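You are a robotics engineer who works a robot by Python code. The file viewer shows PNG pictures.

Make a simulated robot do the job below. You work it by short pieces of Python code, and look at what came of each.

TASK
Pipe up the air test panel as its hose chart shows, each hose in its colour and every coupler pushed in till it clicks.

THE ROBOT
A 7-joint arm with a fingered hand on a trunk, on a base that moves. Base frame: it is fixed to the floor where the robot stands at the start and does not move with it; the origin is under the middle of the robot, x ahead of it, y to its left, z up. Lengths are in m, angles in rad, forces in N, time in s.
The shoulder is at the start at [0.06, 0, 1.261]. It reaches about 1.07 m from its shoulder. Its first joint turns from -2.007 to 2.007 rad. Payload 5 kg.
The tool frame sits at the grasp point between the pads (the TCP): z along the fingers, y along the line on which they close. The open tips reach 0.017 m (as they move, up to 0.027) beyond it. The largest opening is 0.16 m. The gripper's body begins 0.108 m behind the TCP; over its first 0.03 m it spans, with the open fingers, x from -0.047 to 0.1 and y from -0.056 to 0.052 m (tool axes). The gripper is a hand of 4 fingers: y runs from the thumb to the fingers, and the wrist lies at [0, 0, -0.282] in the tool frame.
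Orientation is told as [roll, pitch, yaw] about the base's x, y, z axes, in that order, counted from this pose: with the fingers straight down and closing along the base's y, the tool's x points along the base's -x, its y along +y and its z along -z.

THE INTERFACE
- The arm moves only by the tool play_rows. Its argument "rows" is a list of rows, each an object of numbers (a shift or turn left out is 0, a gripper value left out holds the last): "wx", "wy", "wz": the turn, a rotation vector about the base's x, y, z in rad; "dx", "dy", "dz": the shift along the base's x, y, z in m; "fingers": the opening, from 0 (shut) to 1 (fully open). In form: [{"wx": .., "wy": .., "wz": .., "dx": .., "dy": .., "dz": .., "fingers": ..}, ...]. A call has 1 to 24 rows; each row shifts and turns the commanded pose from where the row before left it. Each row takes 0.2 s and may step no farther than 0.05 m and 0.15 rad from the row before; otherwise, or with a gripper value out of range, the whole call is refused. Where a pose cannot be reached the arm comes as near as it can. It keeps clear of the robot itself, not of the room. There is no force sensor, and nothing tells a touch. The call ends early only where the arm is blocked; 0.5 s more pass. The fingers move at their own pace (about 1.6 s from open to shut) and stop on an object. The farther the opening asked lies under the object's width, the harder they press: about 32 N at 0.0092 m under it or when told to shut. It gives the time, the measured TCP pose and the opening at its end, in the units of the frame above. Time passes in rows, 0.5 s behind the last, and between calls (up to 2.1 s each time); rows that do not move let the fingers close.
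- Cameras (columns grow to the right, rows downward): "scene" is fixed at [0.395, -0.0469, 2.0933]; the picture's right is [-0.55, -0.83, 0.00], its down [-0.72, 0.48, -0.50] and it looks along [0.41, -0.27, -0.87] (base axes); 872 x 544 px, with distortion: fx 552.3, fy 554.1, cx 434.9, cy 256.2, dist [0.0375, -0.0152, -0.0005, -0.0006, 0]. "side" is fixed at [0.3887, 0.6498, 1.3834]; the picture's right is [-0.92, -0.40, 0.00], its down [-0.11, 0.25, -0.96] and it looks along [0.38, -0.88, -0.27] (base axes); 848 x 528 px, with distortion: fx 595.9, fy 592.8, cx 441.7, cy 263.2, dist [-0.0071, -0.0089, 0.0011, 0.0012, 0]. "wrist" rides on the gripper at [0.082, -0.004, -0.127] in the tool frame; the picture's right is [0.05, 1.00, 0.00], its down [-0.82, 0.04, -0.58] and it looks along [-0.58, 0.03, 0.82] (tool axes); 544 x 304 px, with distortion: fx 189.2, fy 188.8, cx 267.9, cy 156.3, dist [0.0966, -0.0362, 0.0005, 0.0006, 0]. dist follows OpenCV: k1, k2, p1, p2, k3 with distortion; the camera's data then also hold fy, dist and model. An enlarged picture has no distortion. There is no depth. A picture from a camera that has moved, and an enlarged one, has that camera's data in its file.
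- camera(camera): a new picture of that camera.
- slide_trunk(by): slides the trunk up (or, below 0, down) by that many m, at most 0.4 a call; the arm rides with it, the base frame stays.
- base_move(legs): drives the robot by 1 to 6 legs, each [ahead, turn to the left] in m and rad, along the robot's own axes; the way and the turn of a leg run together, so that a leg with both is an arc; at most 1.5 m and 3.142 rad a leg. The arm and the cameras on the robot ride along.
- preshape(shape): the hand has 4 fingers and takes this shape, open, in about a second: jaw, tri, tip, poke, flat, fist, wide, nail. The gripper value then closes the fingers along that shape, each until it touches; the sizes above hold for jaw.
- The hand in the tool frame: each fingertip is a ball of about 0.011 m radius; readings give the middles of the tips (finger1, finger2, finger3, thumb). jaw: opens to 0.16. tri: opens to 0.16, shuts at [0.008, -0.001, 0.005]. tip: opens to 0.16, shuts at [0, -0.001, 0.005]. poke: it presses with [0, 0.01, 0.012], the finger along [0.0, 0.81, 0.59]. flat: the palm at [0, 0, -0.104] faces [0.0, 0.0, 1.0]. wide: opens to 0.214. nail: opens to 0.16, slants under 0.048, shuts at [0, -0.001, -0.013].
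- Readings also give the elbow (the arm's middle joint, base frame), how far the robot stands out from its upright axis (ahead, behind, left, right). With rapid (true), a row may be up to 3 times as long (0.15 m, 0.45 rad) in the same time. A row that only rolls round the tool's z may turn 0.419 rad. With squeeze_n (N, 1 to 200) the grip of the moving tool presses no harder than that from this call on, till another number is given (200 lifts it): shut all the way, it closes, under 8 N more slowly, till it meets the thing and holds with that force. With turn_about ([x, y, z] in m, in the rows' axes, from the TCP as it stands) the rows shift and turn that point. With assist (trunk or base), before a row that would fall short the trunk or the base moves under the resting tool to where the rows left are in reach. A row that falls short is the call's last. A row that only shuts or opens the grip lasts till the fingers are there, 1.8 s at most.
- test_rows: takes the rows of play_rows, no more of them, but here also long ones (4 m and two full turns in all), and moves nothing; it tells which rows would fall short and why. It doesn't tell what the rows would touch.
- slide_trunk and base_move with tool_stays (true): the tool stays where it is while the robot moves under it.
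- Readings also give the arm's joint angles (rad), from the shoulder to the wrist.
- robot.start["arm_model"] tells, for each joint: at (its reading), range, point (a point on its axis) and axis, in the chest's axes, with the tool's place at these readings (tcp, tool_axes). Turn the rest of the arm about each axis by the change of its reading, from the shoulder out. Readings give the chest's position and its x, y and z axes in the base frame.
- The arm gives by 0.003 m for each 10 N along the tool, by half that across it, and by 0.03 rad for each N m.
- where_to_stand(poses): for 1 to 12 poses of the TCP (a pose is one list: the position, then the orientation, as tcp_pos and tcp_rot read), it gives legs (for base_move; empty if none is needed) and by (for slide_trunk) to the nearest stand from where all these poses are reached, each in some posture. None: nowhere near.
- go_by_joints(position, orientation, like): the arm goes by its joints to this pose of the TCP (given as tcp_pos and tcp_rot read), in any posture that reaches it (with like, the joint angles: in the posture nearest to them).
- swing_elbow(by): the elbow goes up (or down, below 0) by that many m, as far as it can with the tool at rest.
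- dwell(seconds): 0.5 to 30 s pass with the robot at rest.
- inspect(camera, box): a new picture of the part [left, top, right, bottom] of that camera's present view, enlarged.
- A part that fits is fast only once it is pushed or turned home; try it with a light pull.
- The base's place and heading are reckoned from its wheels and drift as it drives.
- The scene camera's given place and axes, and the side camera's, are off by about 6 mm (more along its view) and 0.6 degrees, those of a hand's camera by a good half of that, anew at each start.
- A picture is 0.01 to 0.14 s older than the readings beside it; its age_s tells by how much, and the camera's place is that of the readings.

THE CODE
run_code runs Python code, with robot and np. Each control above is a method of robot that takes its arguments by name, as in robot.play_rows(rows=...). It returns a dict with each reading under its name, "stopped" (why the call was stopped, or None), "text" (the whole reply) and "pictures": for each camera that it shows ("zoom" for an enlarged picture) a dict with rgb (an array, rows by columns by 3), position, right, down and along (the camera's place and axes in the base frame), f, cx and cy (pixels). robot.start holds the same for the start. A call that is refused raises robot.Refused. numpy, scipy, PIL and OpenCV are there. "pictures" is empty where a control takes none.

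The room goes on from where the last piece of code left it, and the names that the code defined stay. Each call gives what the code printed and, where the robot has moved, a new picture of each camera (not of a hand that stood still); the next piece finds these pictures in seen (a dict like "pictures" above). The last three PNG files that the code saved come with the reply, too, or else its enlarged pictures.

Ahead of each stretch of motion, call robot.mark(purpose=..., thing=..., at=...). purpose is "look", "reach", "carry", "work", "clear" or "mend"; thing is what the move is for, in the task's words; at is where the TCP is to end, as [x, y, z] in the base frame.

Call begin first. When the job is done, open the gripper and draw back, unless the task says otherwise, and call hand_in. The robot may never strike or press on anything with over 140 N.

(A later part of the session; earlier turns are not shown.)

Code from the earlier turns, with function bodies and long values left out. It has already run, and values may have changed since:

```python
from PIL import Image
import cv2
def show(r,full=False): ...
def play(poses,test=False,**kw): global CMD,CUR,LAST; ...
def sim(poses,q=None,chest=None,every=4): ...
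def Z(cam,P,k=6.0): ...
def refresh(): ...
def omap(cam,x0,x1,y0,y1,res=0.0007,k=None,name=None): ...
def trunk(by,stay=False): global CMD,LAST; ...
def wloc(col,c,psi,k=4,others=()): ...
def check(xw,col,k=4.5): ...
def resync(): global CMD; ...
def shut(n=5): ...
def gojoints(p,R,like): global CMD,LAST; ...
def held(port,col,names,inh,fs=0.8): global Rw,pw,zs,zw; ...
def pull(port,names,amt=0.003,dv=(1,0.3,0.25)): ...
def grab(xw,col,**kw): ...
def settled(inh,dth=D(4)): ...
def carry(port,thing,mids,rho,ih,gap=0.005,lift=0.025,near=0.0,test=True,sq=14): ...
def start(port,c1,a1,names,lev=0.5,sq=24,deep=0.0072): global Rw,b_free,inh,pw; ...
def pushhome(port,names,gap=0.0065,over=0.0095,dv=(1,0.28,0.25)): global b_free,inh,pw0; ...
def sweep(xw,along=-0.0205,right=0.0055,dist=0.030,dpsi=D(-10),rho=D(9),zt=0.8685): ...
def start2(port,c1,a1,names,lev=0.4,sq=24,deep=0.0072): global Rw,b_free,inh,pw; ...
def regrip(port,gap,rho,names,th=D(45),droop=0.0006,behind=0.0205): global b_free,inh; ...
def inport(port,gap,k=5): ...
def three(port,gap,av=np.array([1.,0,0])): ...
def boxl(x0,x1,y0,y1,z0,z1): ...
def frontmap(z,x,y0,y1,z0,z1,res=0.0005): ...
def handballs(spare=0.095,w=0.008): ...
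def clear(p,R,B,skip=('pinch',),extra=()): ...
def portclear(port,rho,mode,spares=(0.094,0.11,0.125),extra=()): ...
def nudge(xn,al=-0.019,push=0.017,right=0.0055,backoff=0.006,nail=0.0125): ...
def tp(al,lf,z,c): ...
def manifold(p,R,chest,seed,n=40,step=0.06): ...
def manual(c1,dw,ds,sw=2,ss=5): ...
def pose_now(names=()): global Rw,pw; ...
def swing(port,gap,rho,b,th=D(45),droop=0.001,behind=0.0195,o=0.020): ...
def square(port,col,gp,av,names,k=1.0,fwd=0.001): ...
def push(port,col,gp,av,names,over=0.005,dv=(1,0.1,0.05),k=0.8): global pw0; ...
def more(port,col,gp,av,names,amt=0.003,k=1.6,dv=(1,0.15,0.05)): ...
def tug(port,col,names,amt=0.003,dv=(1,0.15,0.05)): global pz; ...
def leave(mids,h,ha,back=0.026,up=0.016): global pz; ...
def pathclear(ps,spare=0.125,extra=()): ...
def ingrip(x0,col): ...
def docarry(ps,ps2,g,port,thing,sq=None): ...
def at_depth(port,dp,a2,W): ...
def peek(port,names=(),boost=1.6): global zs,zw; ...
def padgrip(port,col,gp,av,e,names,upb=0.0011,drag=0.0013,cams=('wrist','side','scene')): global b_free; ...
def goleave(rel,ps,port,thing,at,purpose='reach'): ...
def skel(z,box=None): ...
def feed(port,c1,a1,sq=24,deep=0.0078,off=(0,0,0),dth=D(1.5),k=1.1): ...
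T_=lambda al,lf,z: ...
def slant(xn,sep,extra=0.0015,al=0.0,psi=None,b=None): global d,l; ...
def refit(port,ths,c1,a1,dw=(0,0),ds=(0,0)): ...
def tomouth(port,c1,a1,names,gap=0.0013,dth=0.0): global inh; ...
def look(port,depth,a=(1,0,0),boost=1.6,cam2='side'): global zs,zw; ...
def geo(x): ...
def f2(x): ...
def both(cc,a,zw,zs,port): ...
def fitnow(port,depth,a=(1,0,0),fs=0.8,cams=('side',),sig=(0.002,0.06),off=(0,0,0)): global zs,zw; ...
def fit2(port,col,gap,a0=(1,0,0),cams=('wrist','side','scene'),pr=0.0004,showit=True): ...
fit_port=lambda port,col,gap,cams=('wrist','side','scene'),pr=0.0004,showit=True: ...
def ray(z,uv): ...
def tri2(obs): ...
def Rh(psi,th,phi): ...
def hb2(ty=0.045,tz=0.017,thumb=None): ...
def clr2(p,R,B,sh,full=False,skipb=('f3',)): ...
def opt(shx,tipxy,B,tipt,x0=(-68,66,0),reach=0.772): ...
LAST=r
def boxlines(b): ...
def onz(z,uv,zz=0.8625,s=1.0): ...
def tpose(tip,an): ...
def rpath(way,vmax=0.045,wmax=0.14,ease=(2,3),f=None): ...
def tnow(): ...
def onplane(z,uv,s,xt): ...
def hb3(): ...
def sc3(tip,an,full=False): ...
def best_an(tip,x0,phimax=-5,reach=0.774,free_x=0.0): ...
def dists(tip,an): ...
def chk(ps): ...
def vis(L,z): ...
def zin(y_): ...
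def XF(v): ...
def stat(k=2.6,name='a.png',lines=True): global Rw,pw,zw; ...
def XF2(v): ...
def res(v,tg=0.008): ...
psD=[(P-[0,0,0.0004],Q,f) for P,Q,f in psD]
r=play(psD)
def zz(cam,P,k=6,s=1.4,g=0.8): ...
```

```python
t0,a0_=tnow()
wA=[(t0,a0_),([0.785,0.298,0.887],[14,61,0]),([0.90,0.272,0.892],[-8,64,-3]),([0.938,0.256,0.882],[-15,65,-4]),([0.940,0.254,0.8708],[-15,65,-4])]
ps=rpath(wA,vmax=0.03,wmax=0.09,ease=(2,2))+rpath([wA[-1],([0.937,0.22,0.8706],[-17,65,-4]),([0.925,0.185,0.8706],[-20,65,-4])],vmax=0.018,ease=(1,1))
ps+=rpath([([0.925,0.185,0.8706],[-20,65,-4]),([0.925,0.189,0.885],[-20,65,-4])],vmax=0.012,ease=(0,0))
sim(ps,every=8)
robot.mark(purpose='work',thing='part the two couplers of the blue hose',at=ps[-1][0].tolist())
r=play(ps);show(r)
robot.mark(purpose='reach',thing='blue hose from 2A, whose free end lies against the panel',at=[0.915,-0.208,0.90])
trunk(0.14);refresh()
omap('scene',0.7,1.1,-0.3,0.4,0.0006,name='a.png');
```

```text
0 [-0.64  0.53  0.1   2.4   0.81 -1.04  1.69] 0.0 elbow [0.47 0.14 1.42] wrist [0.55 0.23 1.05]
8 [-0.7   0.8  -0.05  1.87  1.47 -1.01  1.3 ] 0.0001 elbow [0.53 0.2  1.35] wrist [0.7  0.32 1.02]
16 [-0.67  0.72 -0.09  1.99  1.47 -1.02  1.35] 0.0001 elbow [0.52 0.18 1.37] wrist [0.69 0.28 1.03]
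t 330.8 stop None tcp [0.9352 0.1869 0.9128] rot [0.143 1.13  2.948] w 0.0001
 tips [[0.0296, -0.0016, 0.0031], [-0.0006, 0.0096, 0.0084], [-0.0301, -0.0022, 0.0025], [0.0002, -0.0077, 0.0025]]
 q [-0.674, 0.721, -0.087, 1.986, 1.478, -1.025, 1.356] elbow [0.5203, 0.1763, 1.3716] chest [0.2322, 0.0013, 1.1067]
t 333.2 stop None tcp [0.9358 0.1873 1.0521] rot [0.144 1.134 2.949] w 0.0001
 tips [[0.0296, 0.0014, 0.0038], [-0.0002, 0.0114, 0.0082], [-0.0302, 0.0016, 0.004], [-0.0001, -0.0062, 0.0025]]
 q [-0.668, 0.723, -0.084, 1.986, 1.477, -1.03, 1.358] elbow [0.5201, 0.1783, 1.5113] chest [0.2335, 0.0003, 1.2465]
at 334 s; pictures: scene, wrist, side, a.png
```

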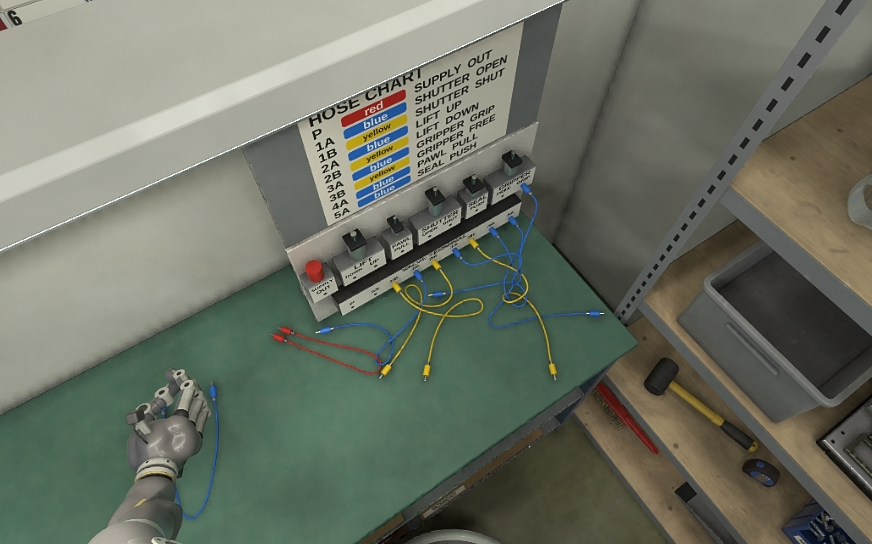

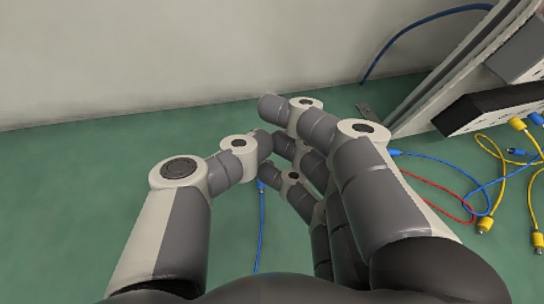

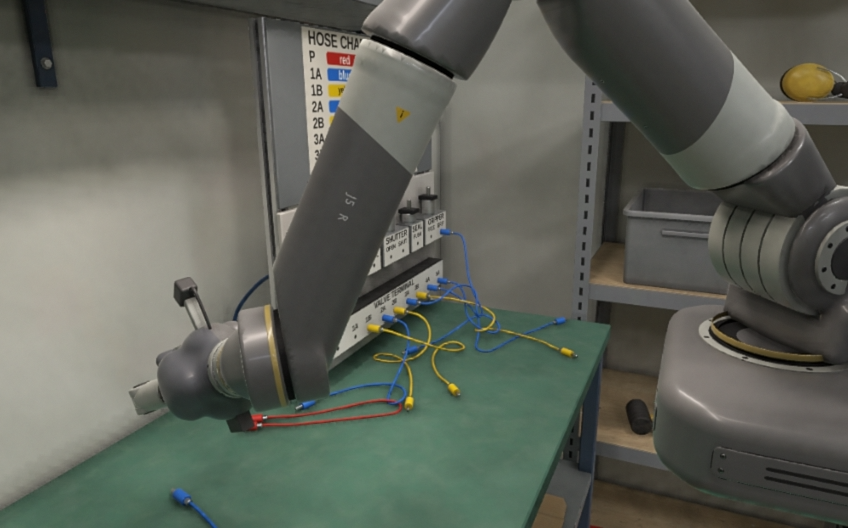

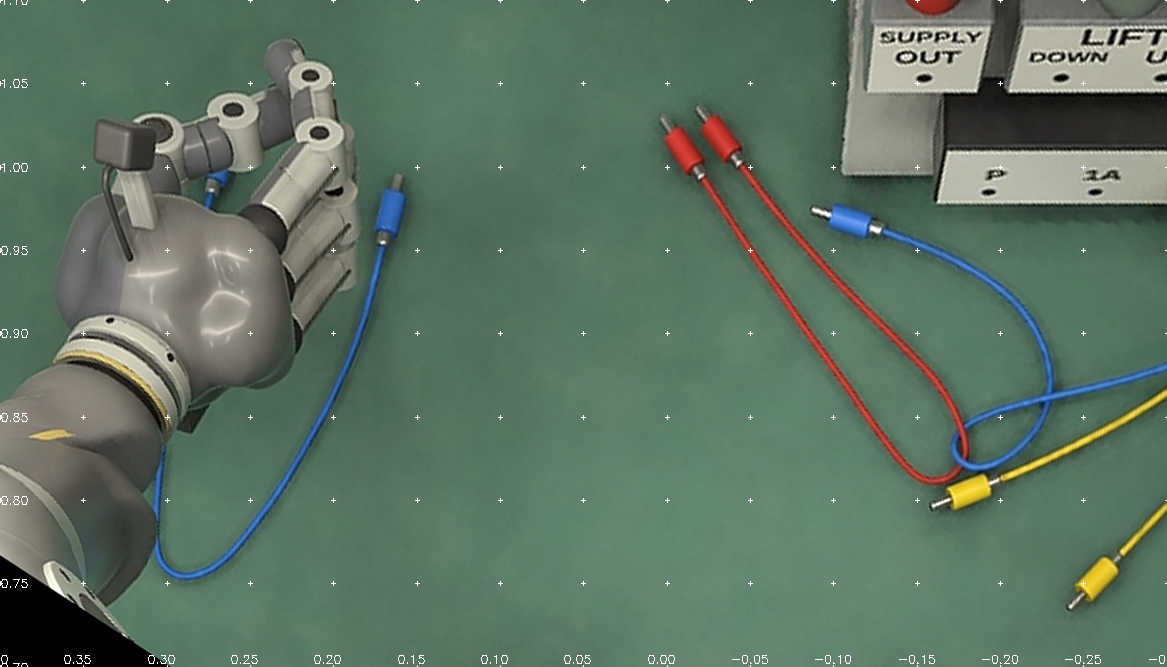

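```python
sh=np.array(LAST['chest position'])+[0.06,0,0];t0,a0_=tnow()
wB=[(t0,a0_),([0.88,0.0,0.98],[-5,65,-2]),([0.878,-0.17,0.915],[12,66,0]),([0.902,-0.207,0.885],[15,66,0]),([0.904,-0.2095,0.8702],[15,66,0])]
ps=rpath(wB,vmax=0.045,wmax=0.12,ease=(2,4));chk(ps);sim(ps)
r=play(ps);show(r);refresh();t3=stat(1.8,lines=False)
```

```text
[(175, 161, 'bench', 'f3', np.float64(0.476)), (147, 155, 'bench', 'f3', np.float64(0.448)), (105, 146, 'bench', 'f3', np.float64(0.41)), (62, 135, 'bench', 'f3', np.float64(0.381)), (19, 102, 'sup', 'f1', np.float64(0.364)), (-25, 69, 'sup', 'f1', np.float64(0.362)), (-68, 52, 'sup', 'f1', np.float64(0.374)), (-111, 46, 'term', 'f1', np.float64(0.398)), (-152, 34, 'term', 'f1', np.float64(0.431)), (-183, 29, 'term', 'f1', np.float64(0.464)), (-201, 15, 'term', 'f1', np.float64(0.495)), (-209, 8, 'term', 'f1', np.float64(0.511)), (-210, 7, 'bench', 'f3', np.float64(0.516))]
0 [-0.65  0.7  -0.09  2.04  1.41 -1.02  1.4 ] 0.0 elbow [0.52 0.17 1.52] wrist [0.69 0.26 1.17]
4 [-0.31  0.69 -0.18  2.38  0.58 -1.21  1.96] 0.0 elbow [0.56 0.08 1.52] wrist [0.64 0.05 1.13]
8 [ 0.18  0.94 -0.35  2.18 -0.22 -1.52  2.29] 0.0001 elbow [ 0.62 -0.07  1.44] wrist [ 0.63 -0.2   1.07]
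12 [ 0.29  1.14 -0.38  1.91 -0.37 -1.54  2.38] 0.0 elbow [ 0.64 -0.12  1.38] wrist [ 0.66 -0.27  1.01]
t 339.5 stop None tcp [ 0.9127 -0.208   0.8996] rot [ 0.002  1.151 -2.879] w 0.0001
 tips [[0.0298, -0.0017, 0.0042], [0.0, 0.0104, 0.0078], [-0.0303, -0.0006, 0.0038], [-0.0002, -0.0081, 0.0033]]
 q [0.3, 1.133, -0.37, 1.906, -0.372, -1.536, 2.37] elbow [0.6391, -0.1219, 1.3783] chest [0.2348, 0.001, 1.2484]
cmd-meas [-0.3539  0.7679 -0.5135] tip [ 0.9037 -0.2101  0.8704] rot err [-0.0712  0.1151 -0.1223]
at 341 s; pictures: scene, wrist, side, a.png
```

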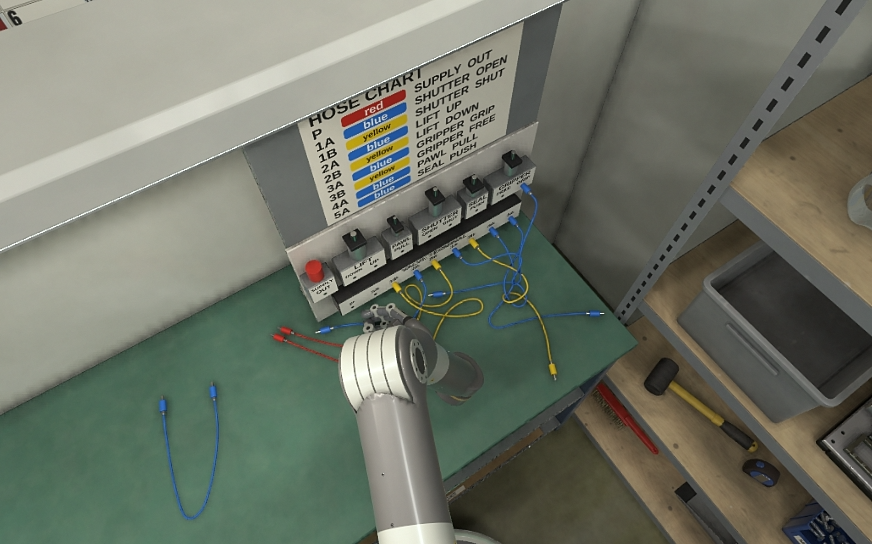

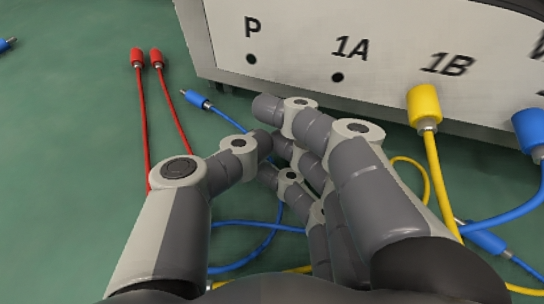

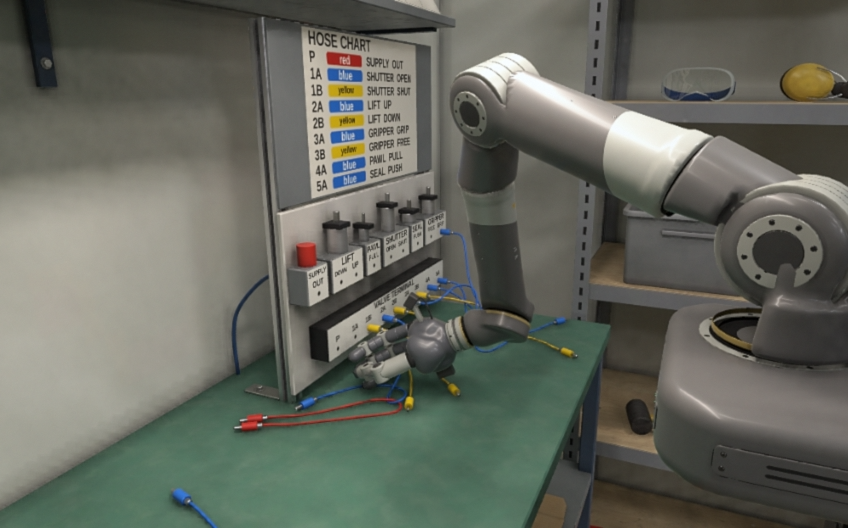

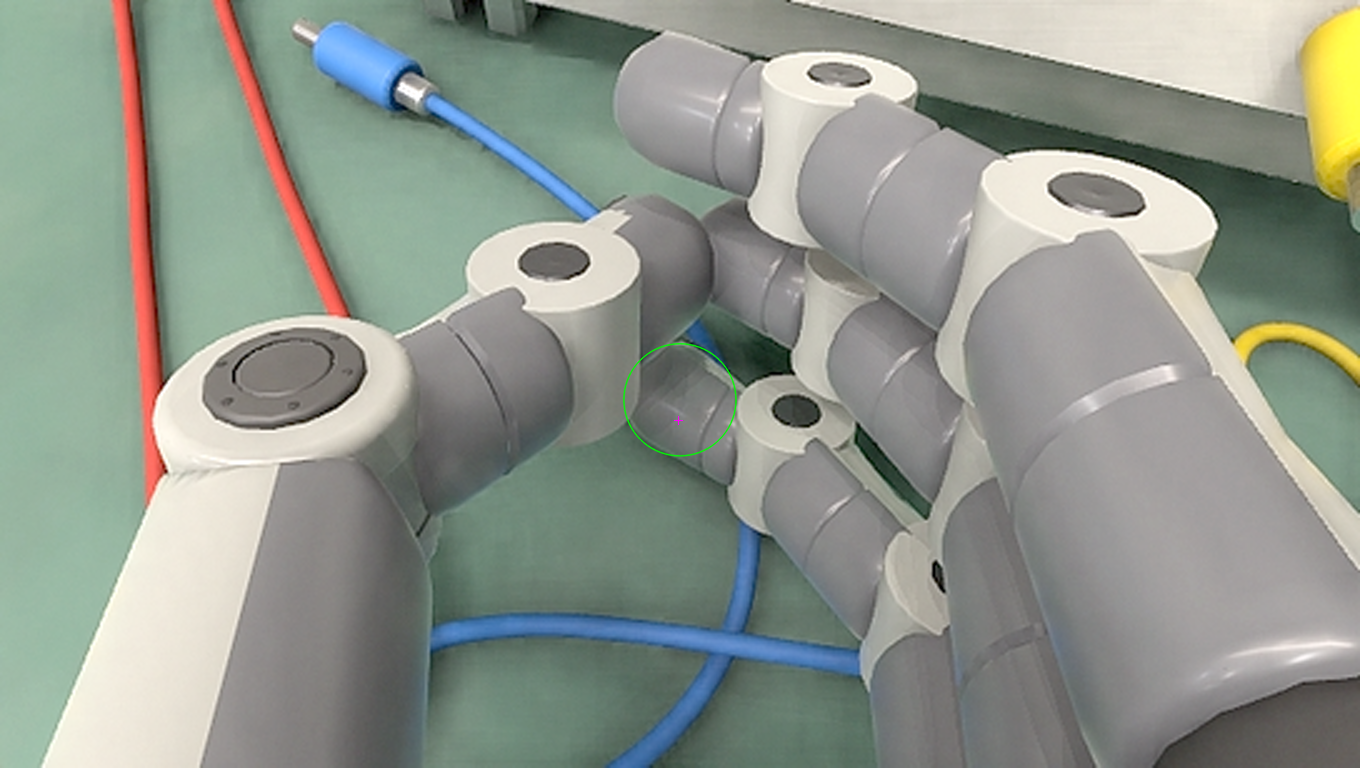

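```python
w6=[tnow(),([0.902,-0.2135,0.8700],[15,66,1]),([0.885,-0.2155,0.8700],[14,66,1]),([0.866,-0.214,0.8700],[13,66,1])]
ps=rpath(w6,vmax=0.012,ease=(1,1))
robot.mark(purpose='work',thing='draw the free end of the 2A hose away from the panel',at=[0.745,-0.195,0.90])
r=play(ps);show(r);refresh();t3=stat(1.4,lines=False)
```

```text
t 342.3 stop None tcp [ 0.8767 -0.2143  0.9004] rot [-0.04   1.158 -2.955] w 0.0001
 tips [[0.03, -0.0026, 0.0035], [0.0, 0.0104, 0.0078], [-0.0296, -0.0026, 0.0041], [-0.0002, -0.0081, 0.0033]]
 q [0.347, 1.114, -0.358, 1.998, -0.342, -1.602, 2.346] elbow [0.6319, -0.1357, 1.3839] chest [0.2338, -0.0002, 1.2453]
cmd-meas [-2.0894  1.4873 -0.9294] tip [ 0.8677 -0.2133  0.8711] rot err [ 0.0324 -0.3326  0.1699]
at 344 s; pictures: scene, wrist, side, a.png
```

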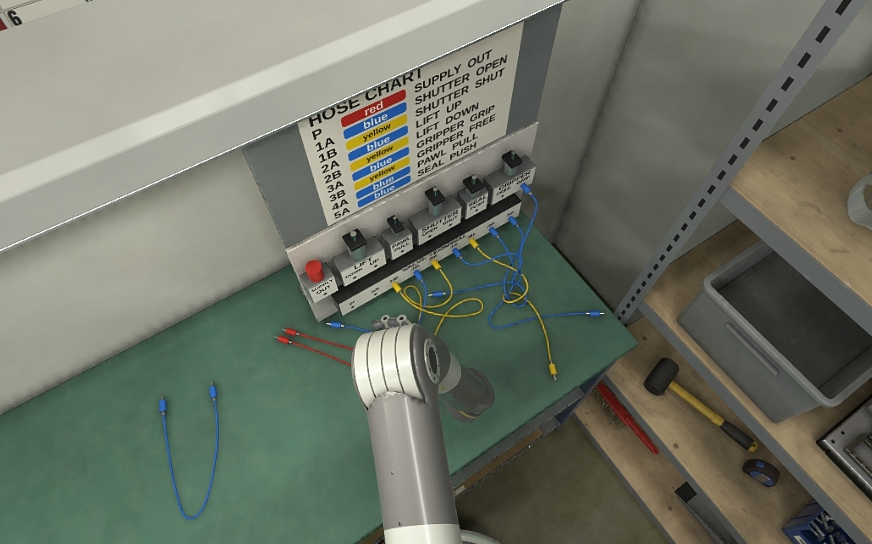

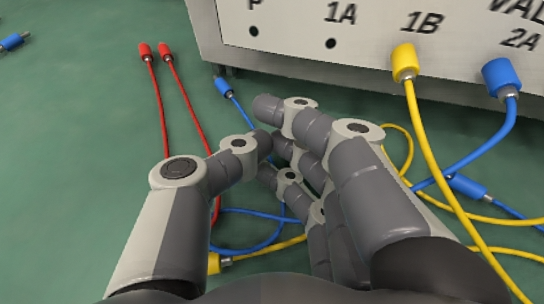

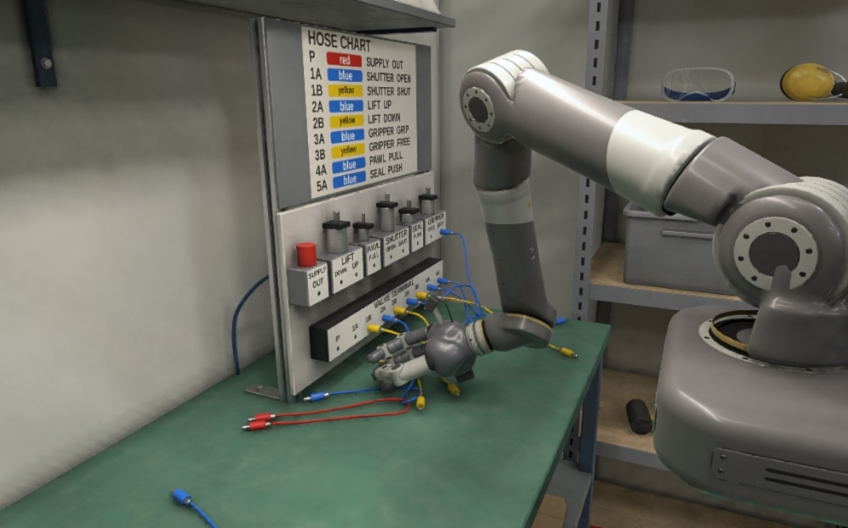

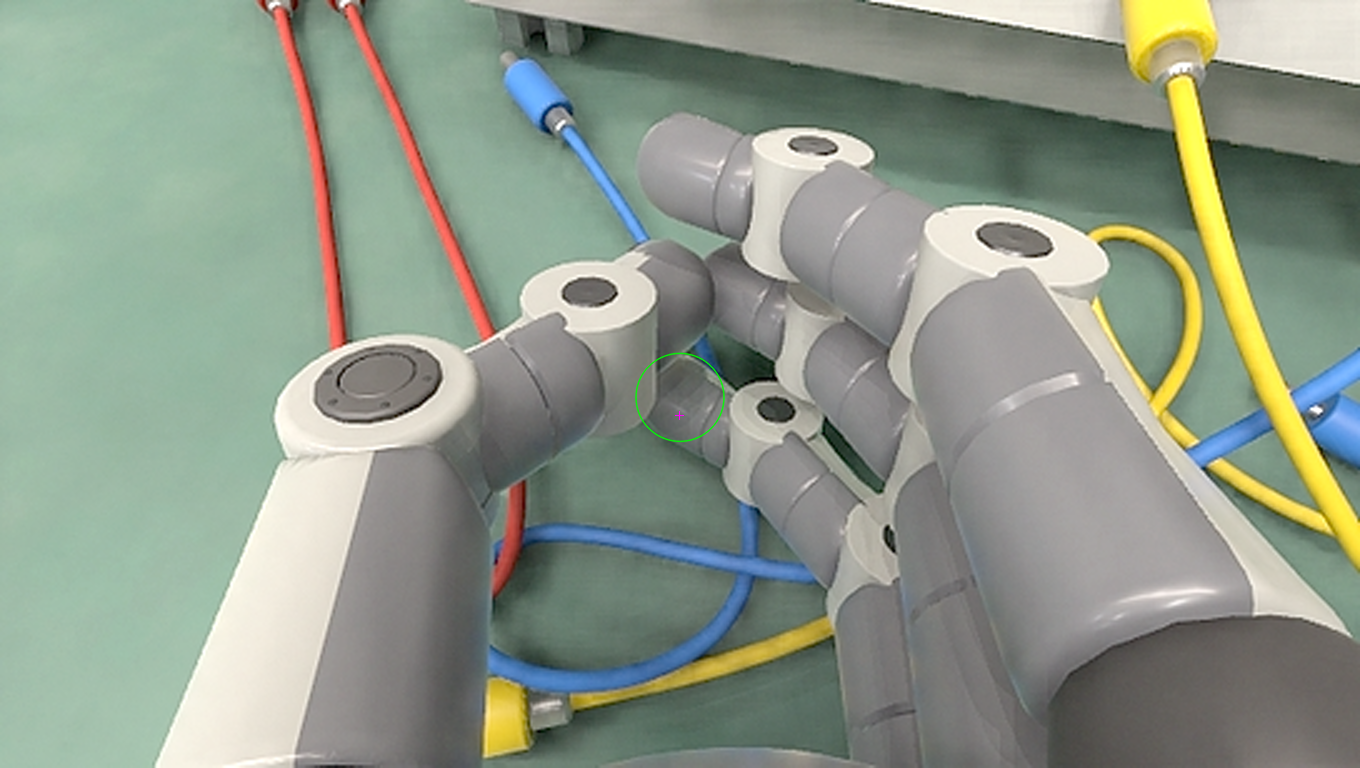

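```python
w6=[tnow(),([0.80,-0.207,0.8700],[10,65,1]),([0.733,-0.196,0.8700],[8,64,1])]
ps=rpath(w6,vmax=0.025,ease=(1,2));q=sim(ps);assert q[3]<2.5
r=play(ps);show(r);refresh();t3=stat(1.3,lines=False)
Image.fromarray(zz('side',(0.84,-0.16,0.87),3.5,1.5)).save('c.png')
```

```text
0 [ 0.35  1.1  -0.36  2.04 -0.33 -1.62  2.33] 0.0 elbow [ 0.63 -0.14  1.39] wrist [ 0.61 -0.27  1.01]
4 [ 0.43  1.08 -0.35  2.29 -0.25 -1.78  2.22] 0.0 elbow [ 0.61 -0.16  1.4 ] wrist [ 0.51 -0.24  1.02]
6 [ 0.46  1.08 -0.35  2.34 -0.24 -1.83  2.2 ] 0.0 elbow [ 0.61 -0.17  1.39] wrist [ 0.49 -0.23  1.02]
t 347.3 stop None tcp [ 0.7457 -0.1971  0.9011] rot [-0.017  1.127 -3.022] w 0.0001
 tips [[0.03, -0.0026, 0.0035], [0.0, 0.0104, 0.0078], [-0.0297, 0.0021, 0.006], [-0.0002, -0.0081, 0.0033]]
 q [0.463, 1.087, -0.347, 2.332, -0.232, -1.84, 2.197] elbow [0.6079, -0.1727, 1.3965] chest [0.2339, 0.0008, 1.2473]
cmd-meas [-3.0929  1.3413 -2.2799] tip [ 0.7384 -0.1997  0.8715] rot err [-0.35   -0.6163  0.1769]
at 349 s; pictures: scene, wrist, side, a.png, c.png
```

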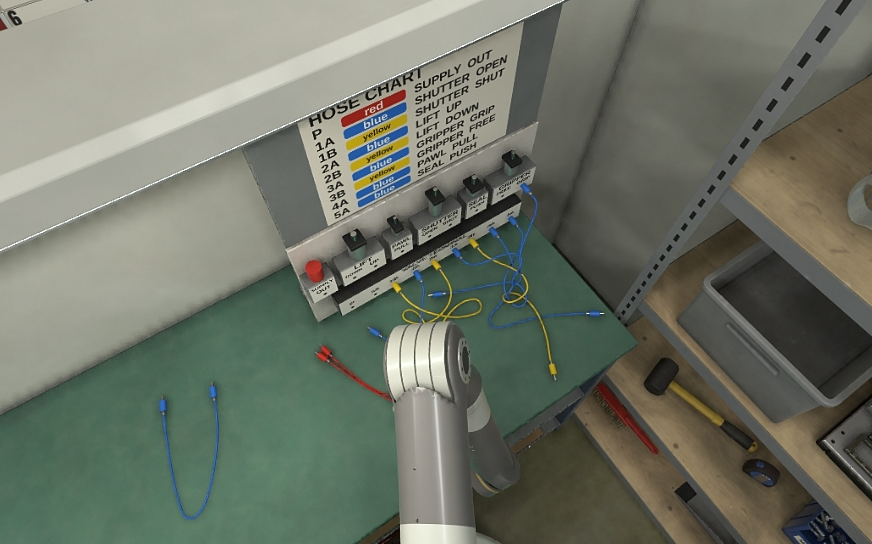

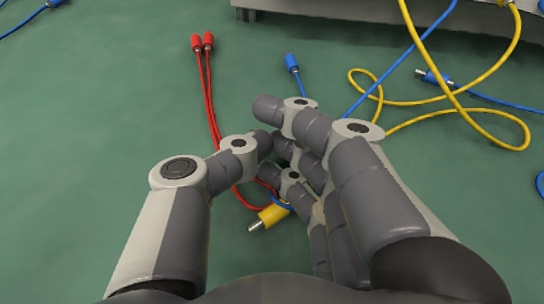

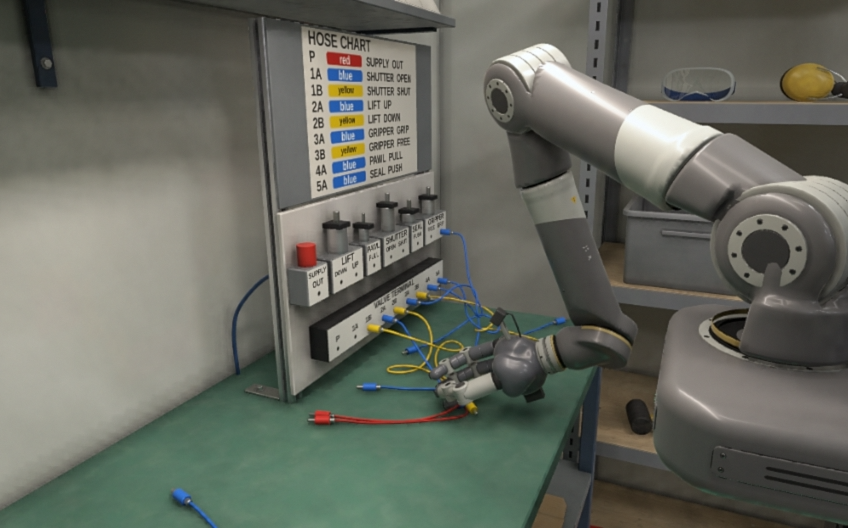

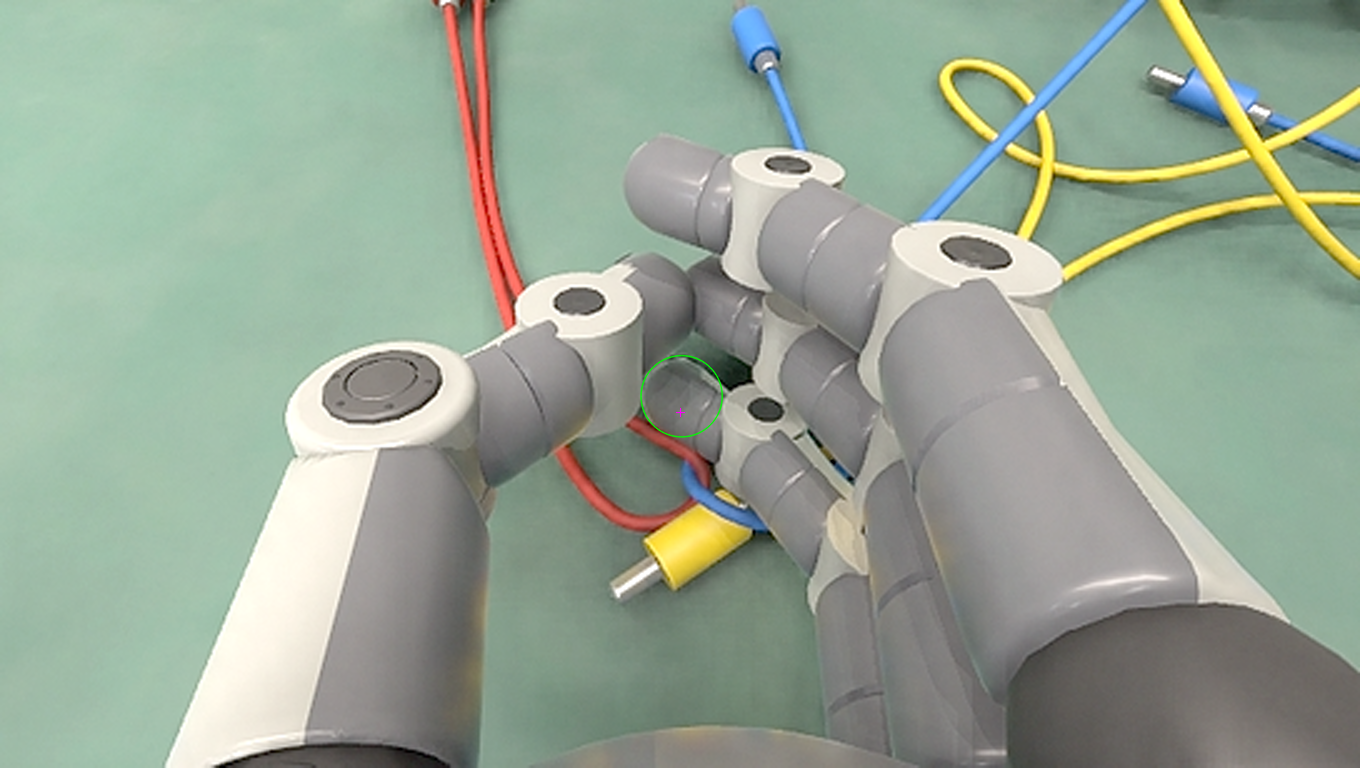

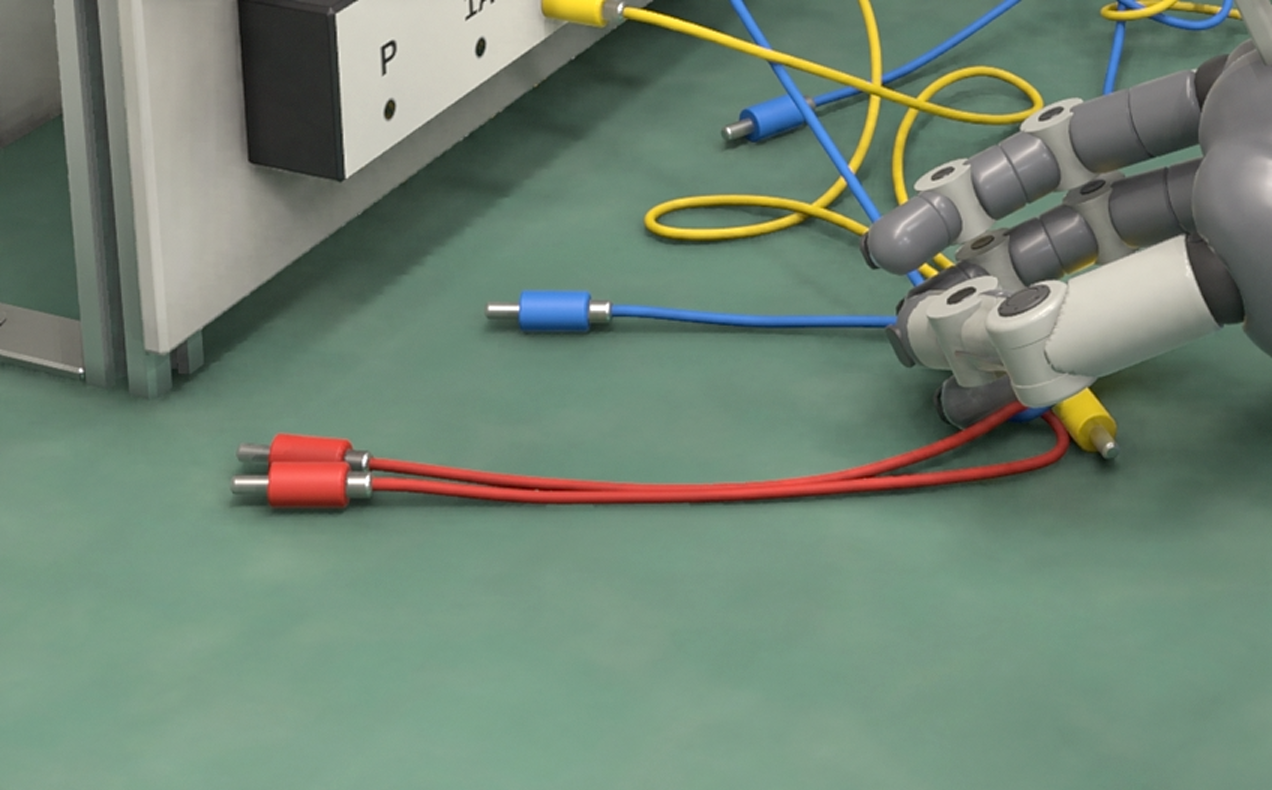

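```python
t0,a0_=tnow()
w7=[(t0,a0_),([0.742,-0.199,0.893],[8,64,0]),([0.77,-0.30,0.925],[8,64,-1]),([0.80,-0.44,0.915],[8,65,-2]),([0.825,-0.465,0.905],[8,66,-3])]
ps=rpath(w7,vmax=0.04,ease=(2,3));q=sim(ps)
robot.mark(purpose='reach',thing='blue hose from 5A, whose free end lies under the 2B hose',at=[0.888,-0.46,0.90])
r=play(ps);show(r);refresh();t3=stat(1.2,lines=False)
omap('scene',0.6,1.0,-0.45,0.05,0.0005,name='b.png')
Image.fromarray(zz('side',(0.86,-0.42,0.9),4.5,1.5)).save('c.png')
```

```text
0 [ 0.44  1.05 -0.36  2.35 -0.25 -1.81  2.21] 0.0 elbow [ 0.61 -0.16  1.41] wrist [ 0.5  -0.23  1.03]
4 [ 0.48  1.   -0.52  2.11 -0.49 -1.7   2.41] 0.0 elbow [ 0.59 -0.18  1.43] wrist [ 0.53 -0.35  1.08]
8 [ 0.64  1.16 -0.54  1.67 -0.6  -1.67  2.62] 0.0 elbow [ 0.58 -0.24  1.37] wrist [ 0.56 -0.48  1.06]
10 [ 0.66  1.21 -0.53  1.57 -0.59 -1.65  2.64] 0.0 elbow [ 0.58 -0.24  1.35] wrist [ 0.58 -0.5   1.05]
t 352.4 stop None tcp [ 0.834  -0.4626  0.9339] rot [ 0.112  1.145 -2.882] w 0.0001
 tips [[0.0298, 0.0011, 0.0036], [0.0005, 0.011, 0.0075], [-0.0302, 0.0011, 0.0038], [0.0003, -0.0063, 0.0033]]
 q [0.663, 1.206, -0.529, 1.573, -0.602, -1.642, 2.635] elbow [0.5766, -0.2416, 1.353] chest [0.2338, 0.0006, 1.2468]
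cmd-meas [-0.3453  0.0236  0.6687] tip [ 0.8249 -0.4664  0.9042] rot err [ 0.0704  0.2796 -0.2802]
at 356 s; pictures: scene, wrist, side, a.png, b.png, c.png
```

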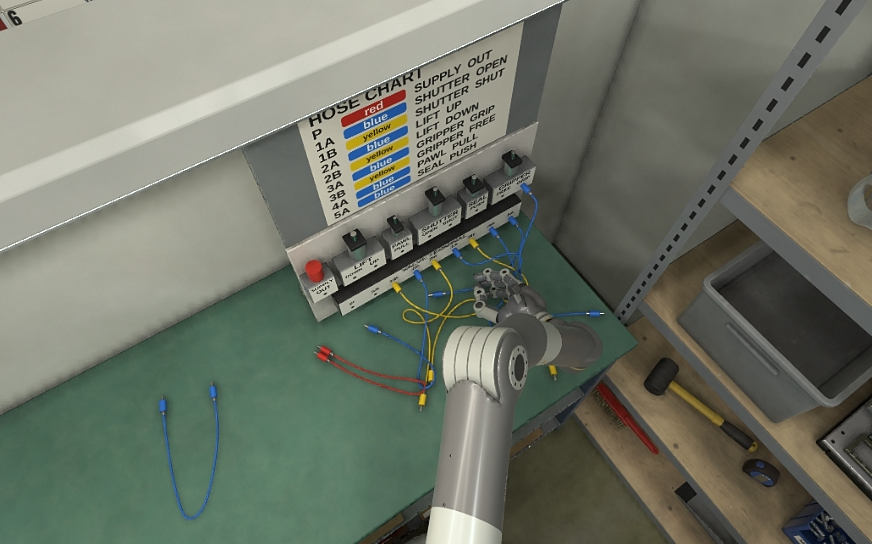

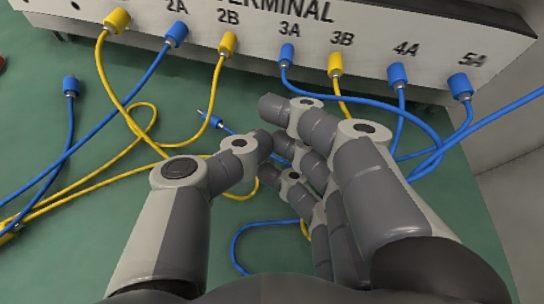

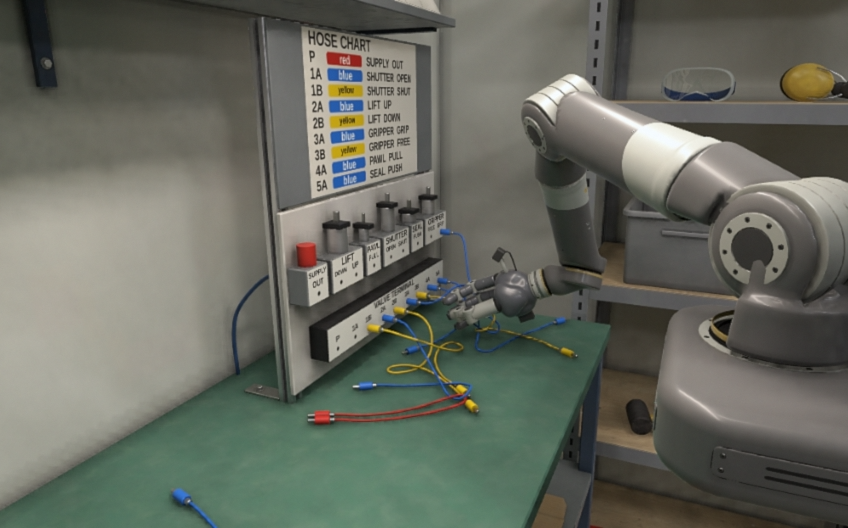

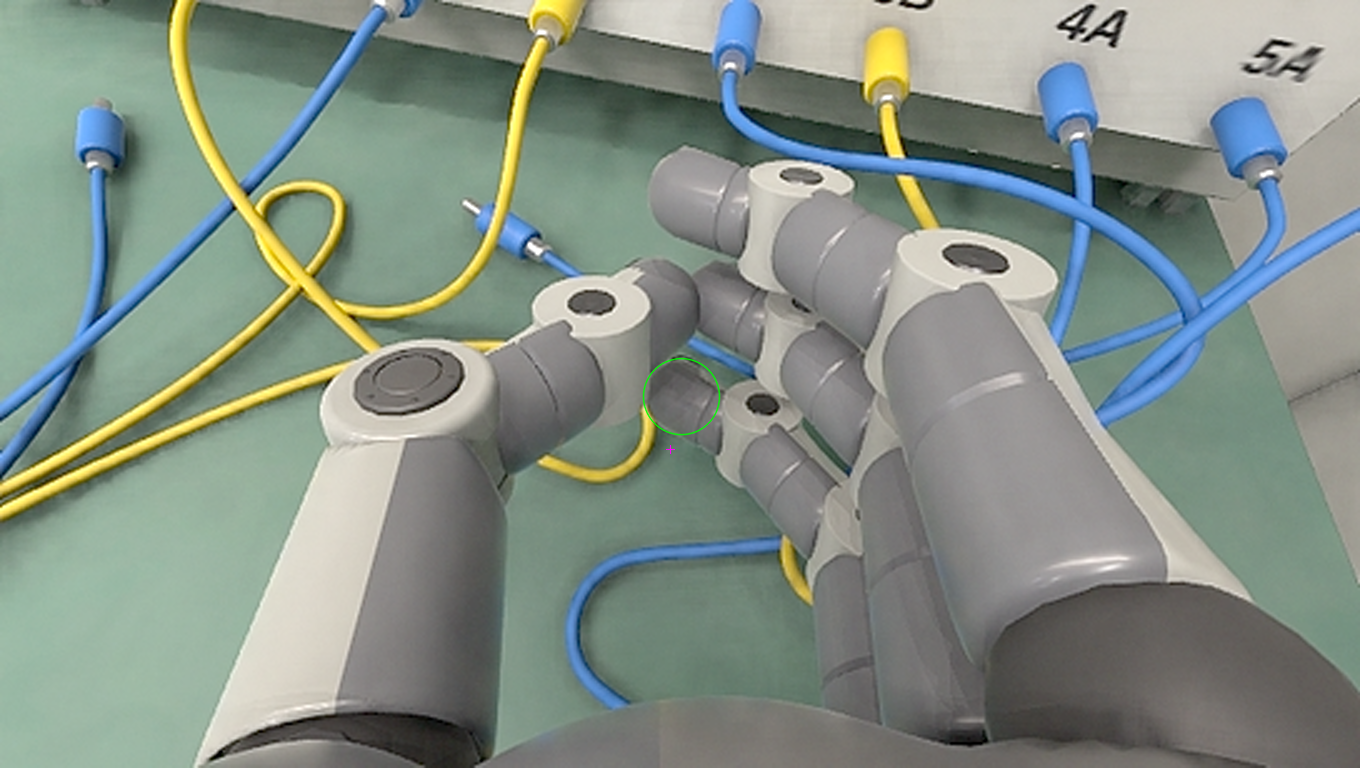

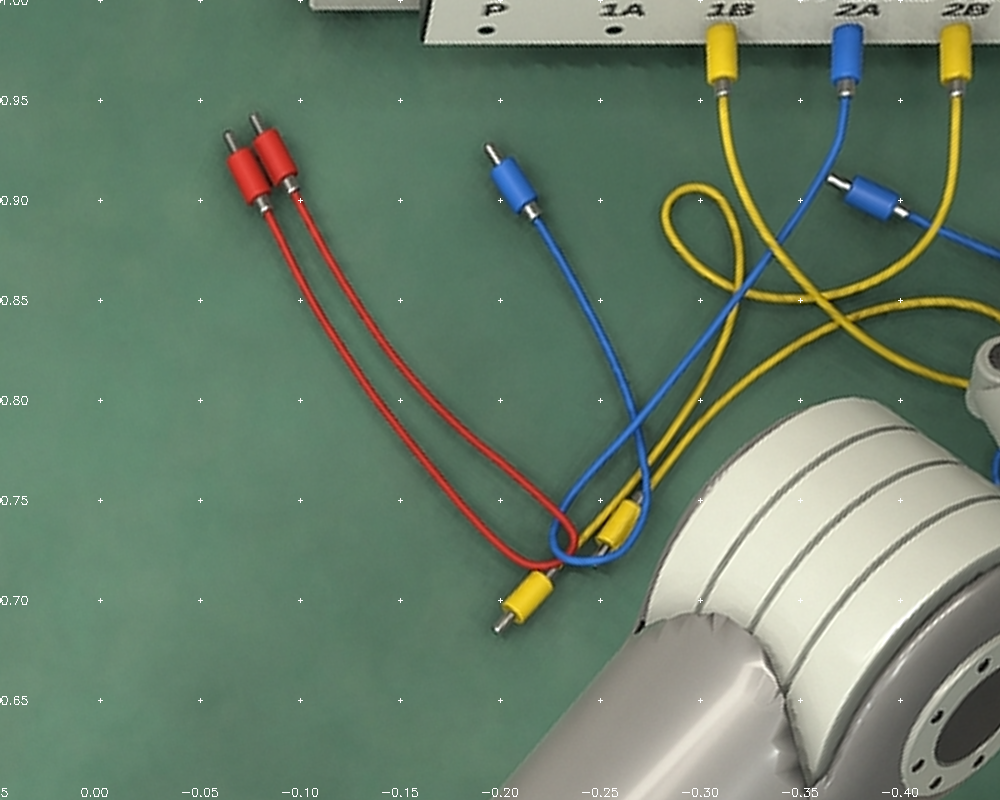

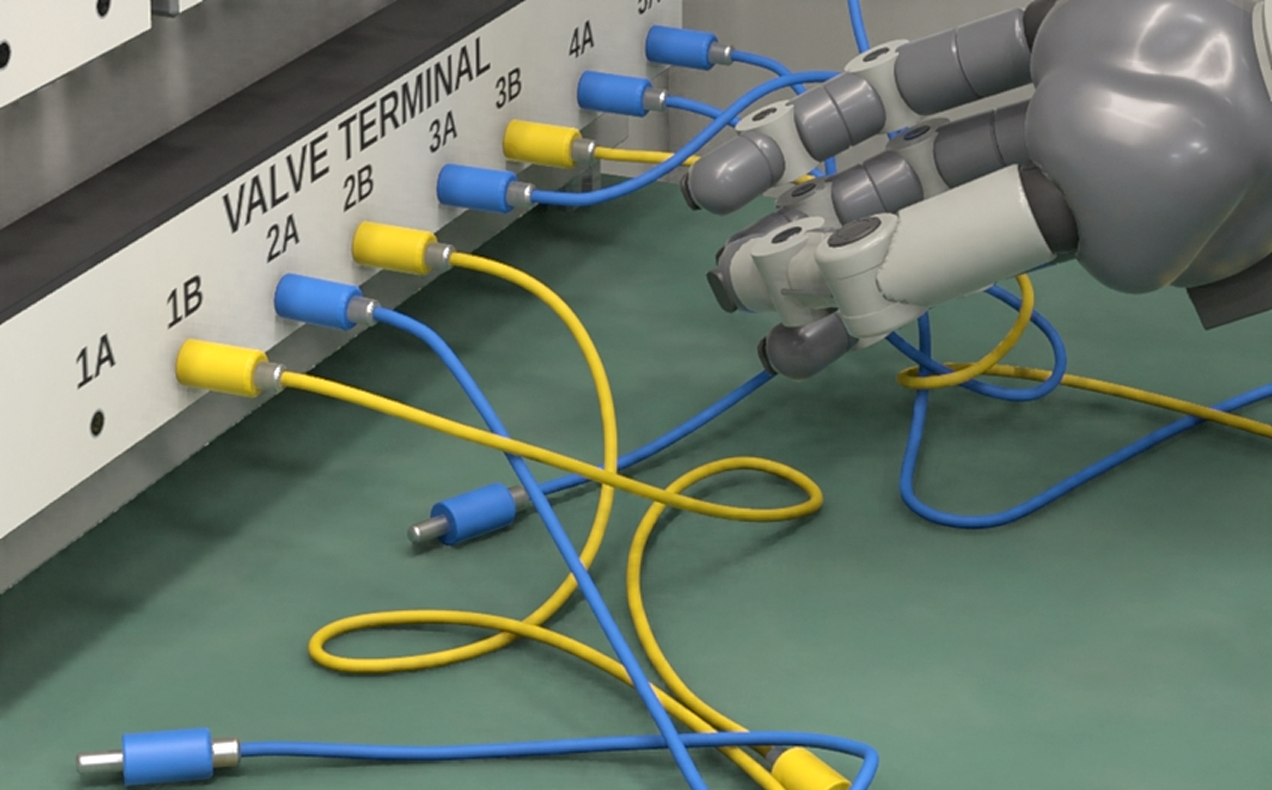

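```python
t0,a0_=tnow()
w8=[(t0,a0_),([0.829,-0.445,0.888],[6,66,-6]),([0.830,-0.441,0.8704],[5,66,-7])]
w9=[w8[-1],([0.78,-0.412,0.8704],[2,65,-8]),([0.69,-0.378,0.8704],[0,64,-8])]
w10=[w9[-1],([0.697,-0.38,0.895],[0,64,-8]),([0.76,-0.425,0.915],[0,68,-6]),([0.83,-0.447,0.90],[0,71,-5])]
ps=rpath(w8,vmax=0.02,ease=(1,2))+rpath(w9,vmax=0.028,ease=(1,1))+rpath(w10,vmax=0.035,ease=(1,2));q=sim(ps)
robot.mark(purpose='work',thing='move the yellow loop out of the way of the 5A hose end',at=[0.70,-0.378,0.90])
r=play(ps);show(r);refresh();t3=stat(1.2,lines=False)
Image.fromarray(zz('side',(0.8,-0.36,0.88),3.5,1.5)).save('c.png')
```

```text
0 [ 0.65  1.21 -0.52  1.6  -0.58 -1.64  2.59] 0.0 elbow [ 0.58 -0.24  1.35] wrist [ 0.58 -0.49  1.04]
4 [ 0.61  1.23 -0.5   1.69 -0.48 -1.63  2.45] 0.0 elbow [ 0.59 -0.23  1.34] wrist [ 0.57 -0.45  1.01]
8 [ 0.64  1.15 -0.5   2.   -0.41 -1.76  2.3 ] 0.0 elbow [ 0.58 -0.23  1.37] wrist [ 0.48 -0.39  1.02]
12 [ 0.65  1.07 -0.54  2.06 -0.44 -1.78  2.33] 0.0 elbow [ 0.57 -0.23  1.4 ] wrist [ 0.47 -0.39  1.05]
16 [ 0.65  1.17 -0.46  1.74 -0.41 -1.66  2.47] 0.0 elbow [ 0.58 -0.24  1.36] wrist [ 0.56 -0.44  1.03]
17 [ 0.65  1.19 -0.45  1.71 -0.4  -1.65  2.47] 0.0 elbow [ 0.58 -0.24  1.36] wrist [ 0.57 -0.44  1.02]
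t 360.7 stop None tcp [ 0.8351 -0.4458  0.9304] rot [ 0.251  1.225 -2.88 ] w 0.0001
 tips [[0.0298, 0.0011, 0.0036], [0.0005, 0.011, 0.0075], [-0.0302, 0.0011, 0.0038], [0.0003, -0.0063, 0.0033]]
 q [0.642, 1.187, -0.457, 1.716, -0.4, -1.646, 2.475] elbow [0.5821, -0.2346, 1.3569] chest [0.2338, 0.0011, 1.2471]
cmd-meas [-0.3161  1.4602 -1.1331] tip [ 0.8297 -0.4499  0.901 ] rot err [-0.0575  0.2393 -0.2221]
at 363 s; pictures: scene, wrist, side, a.png, c.png
```

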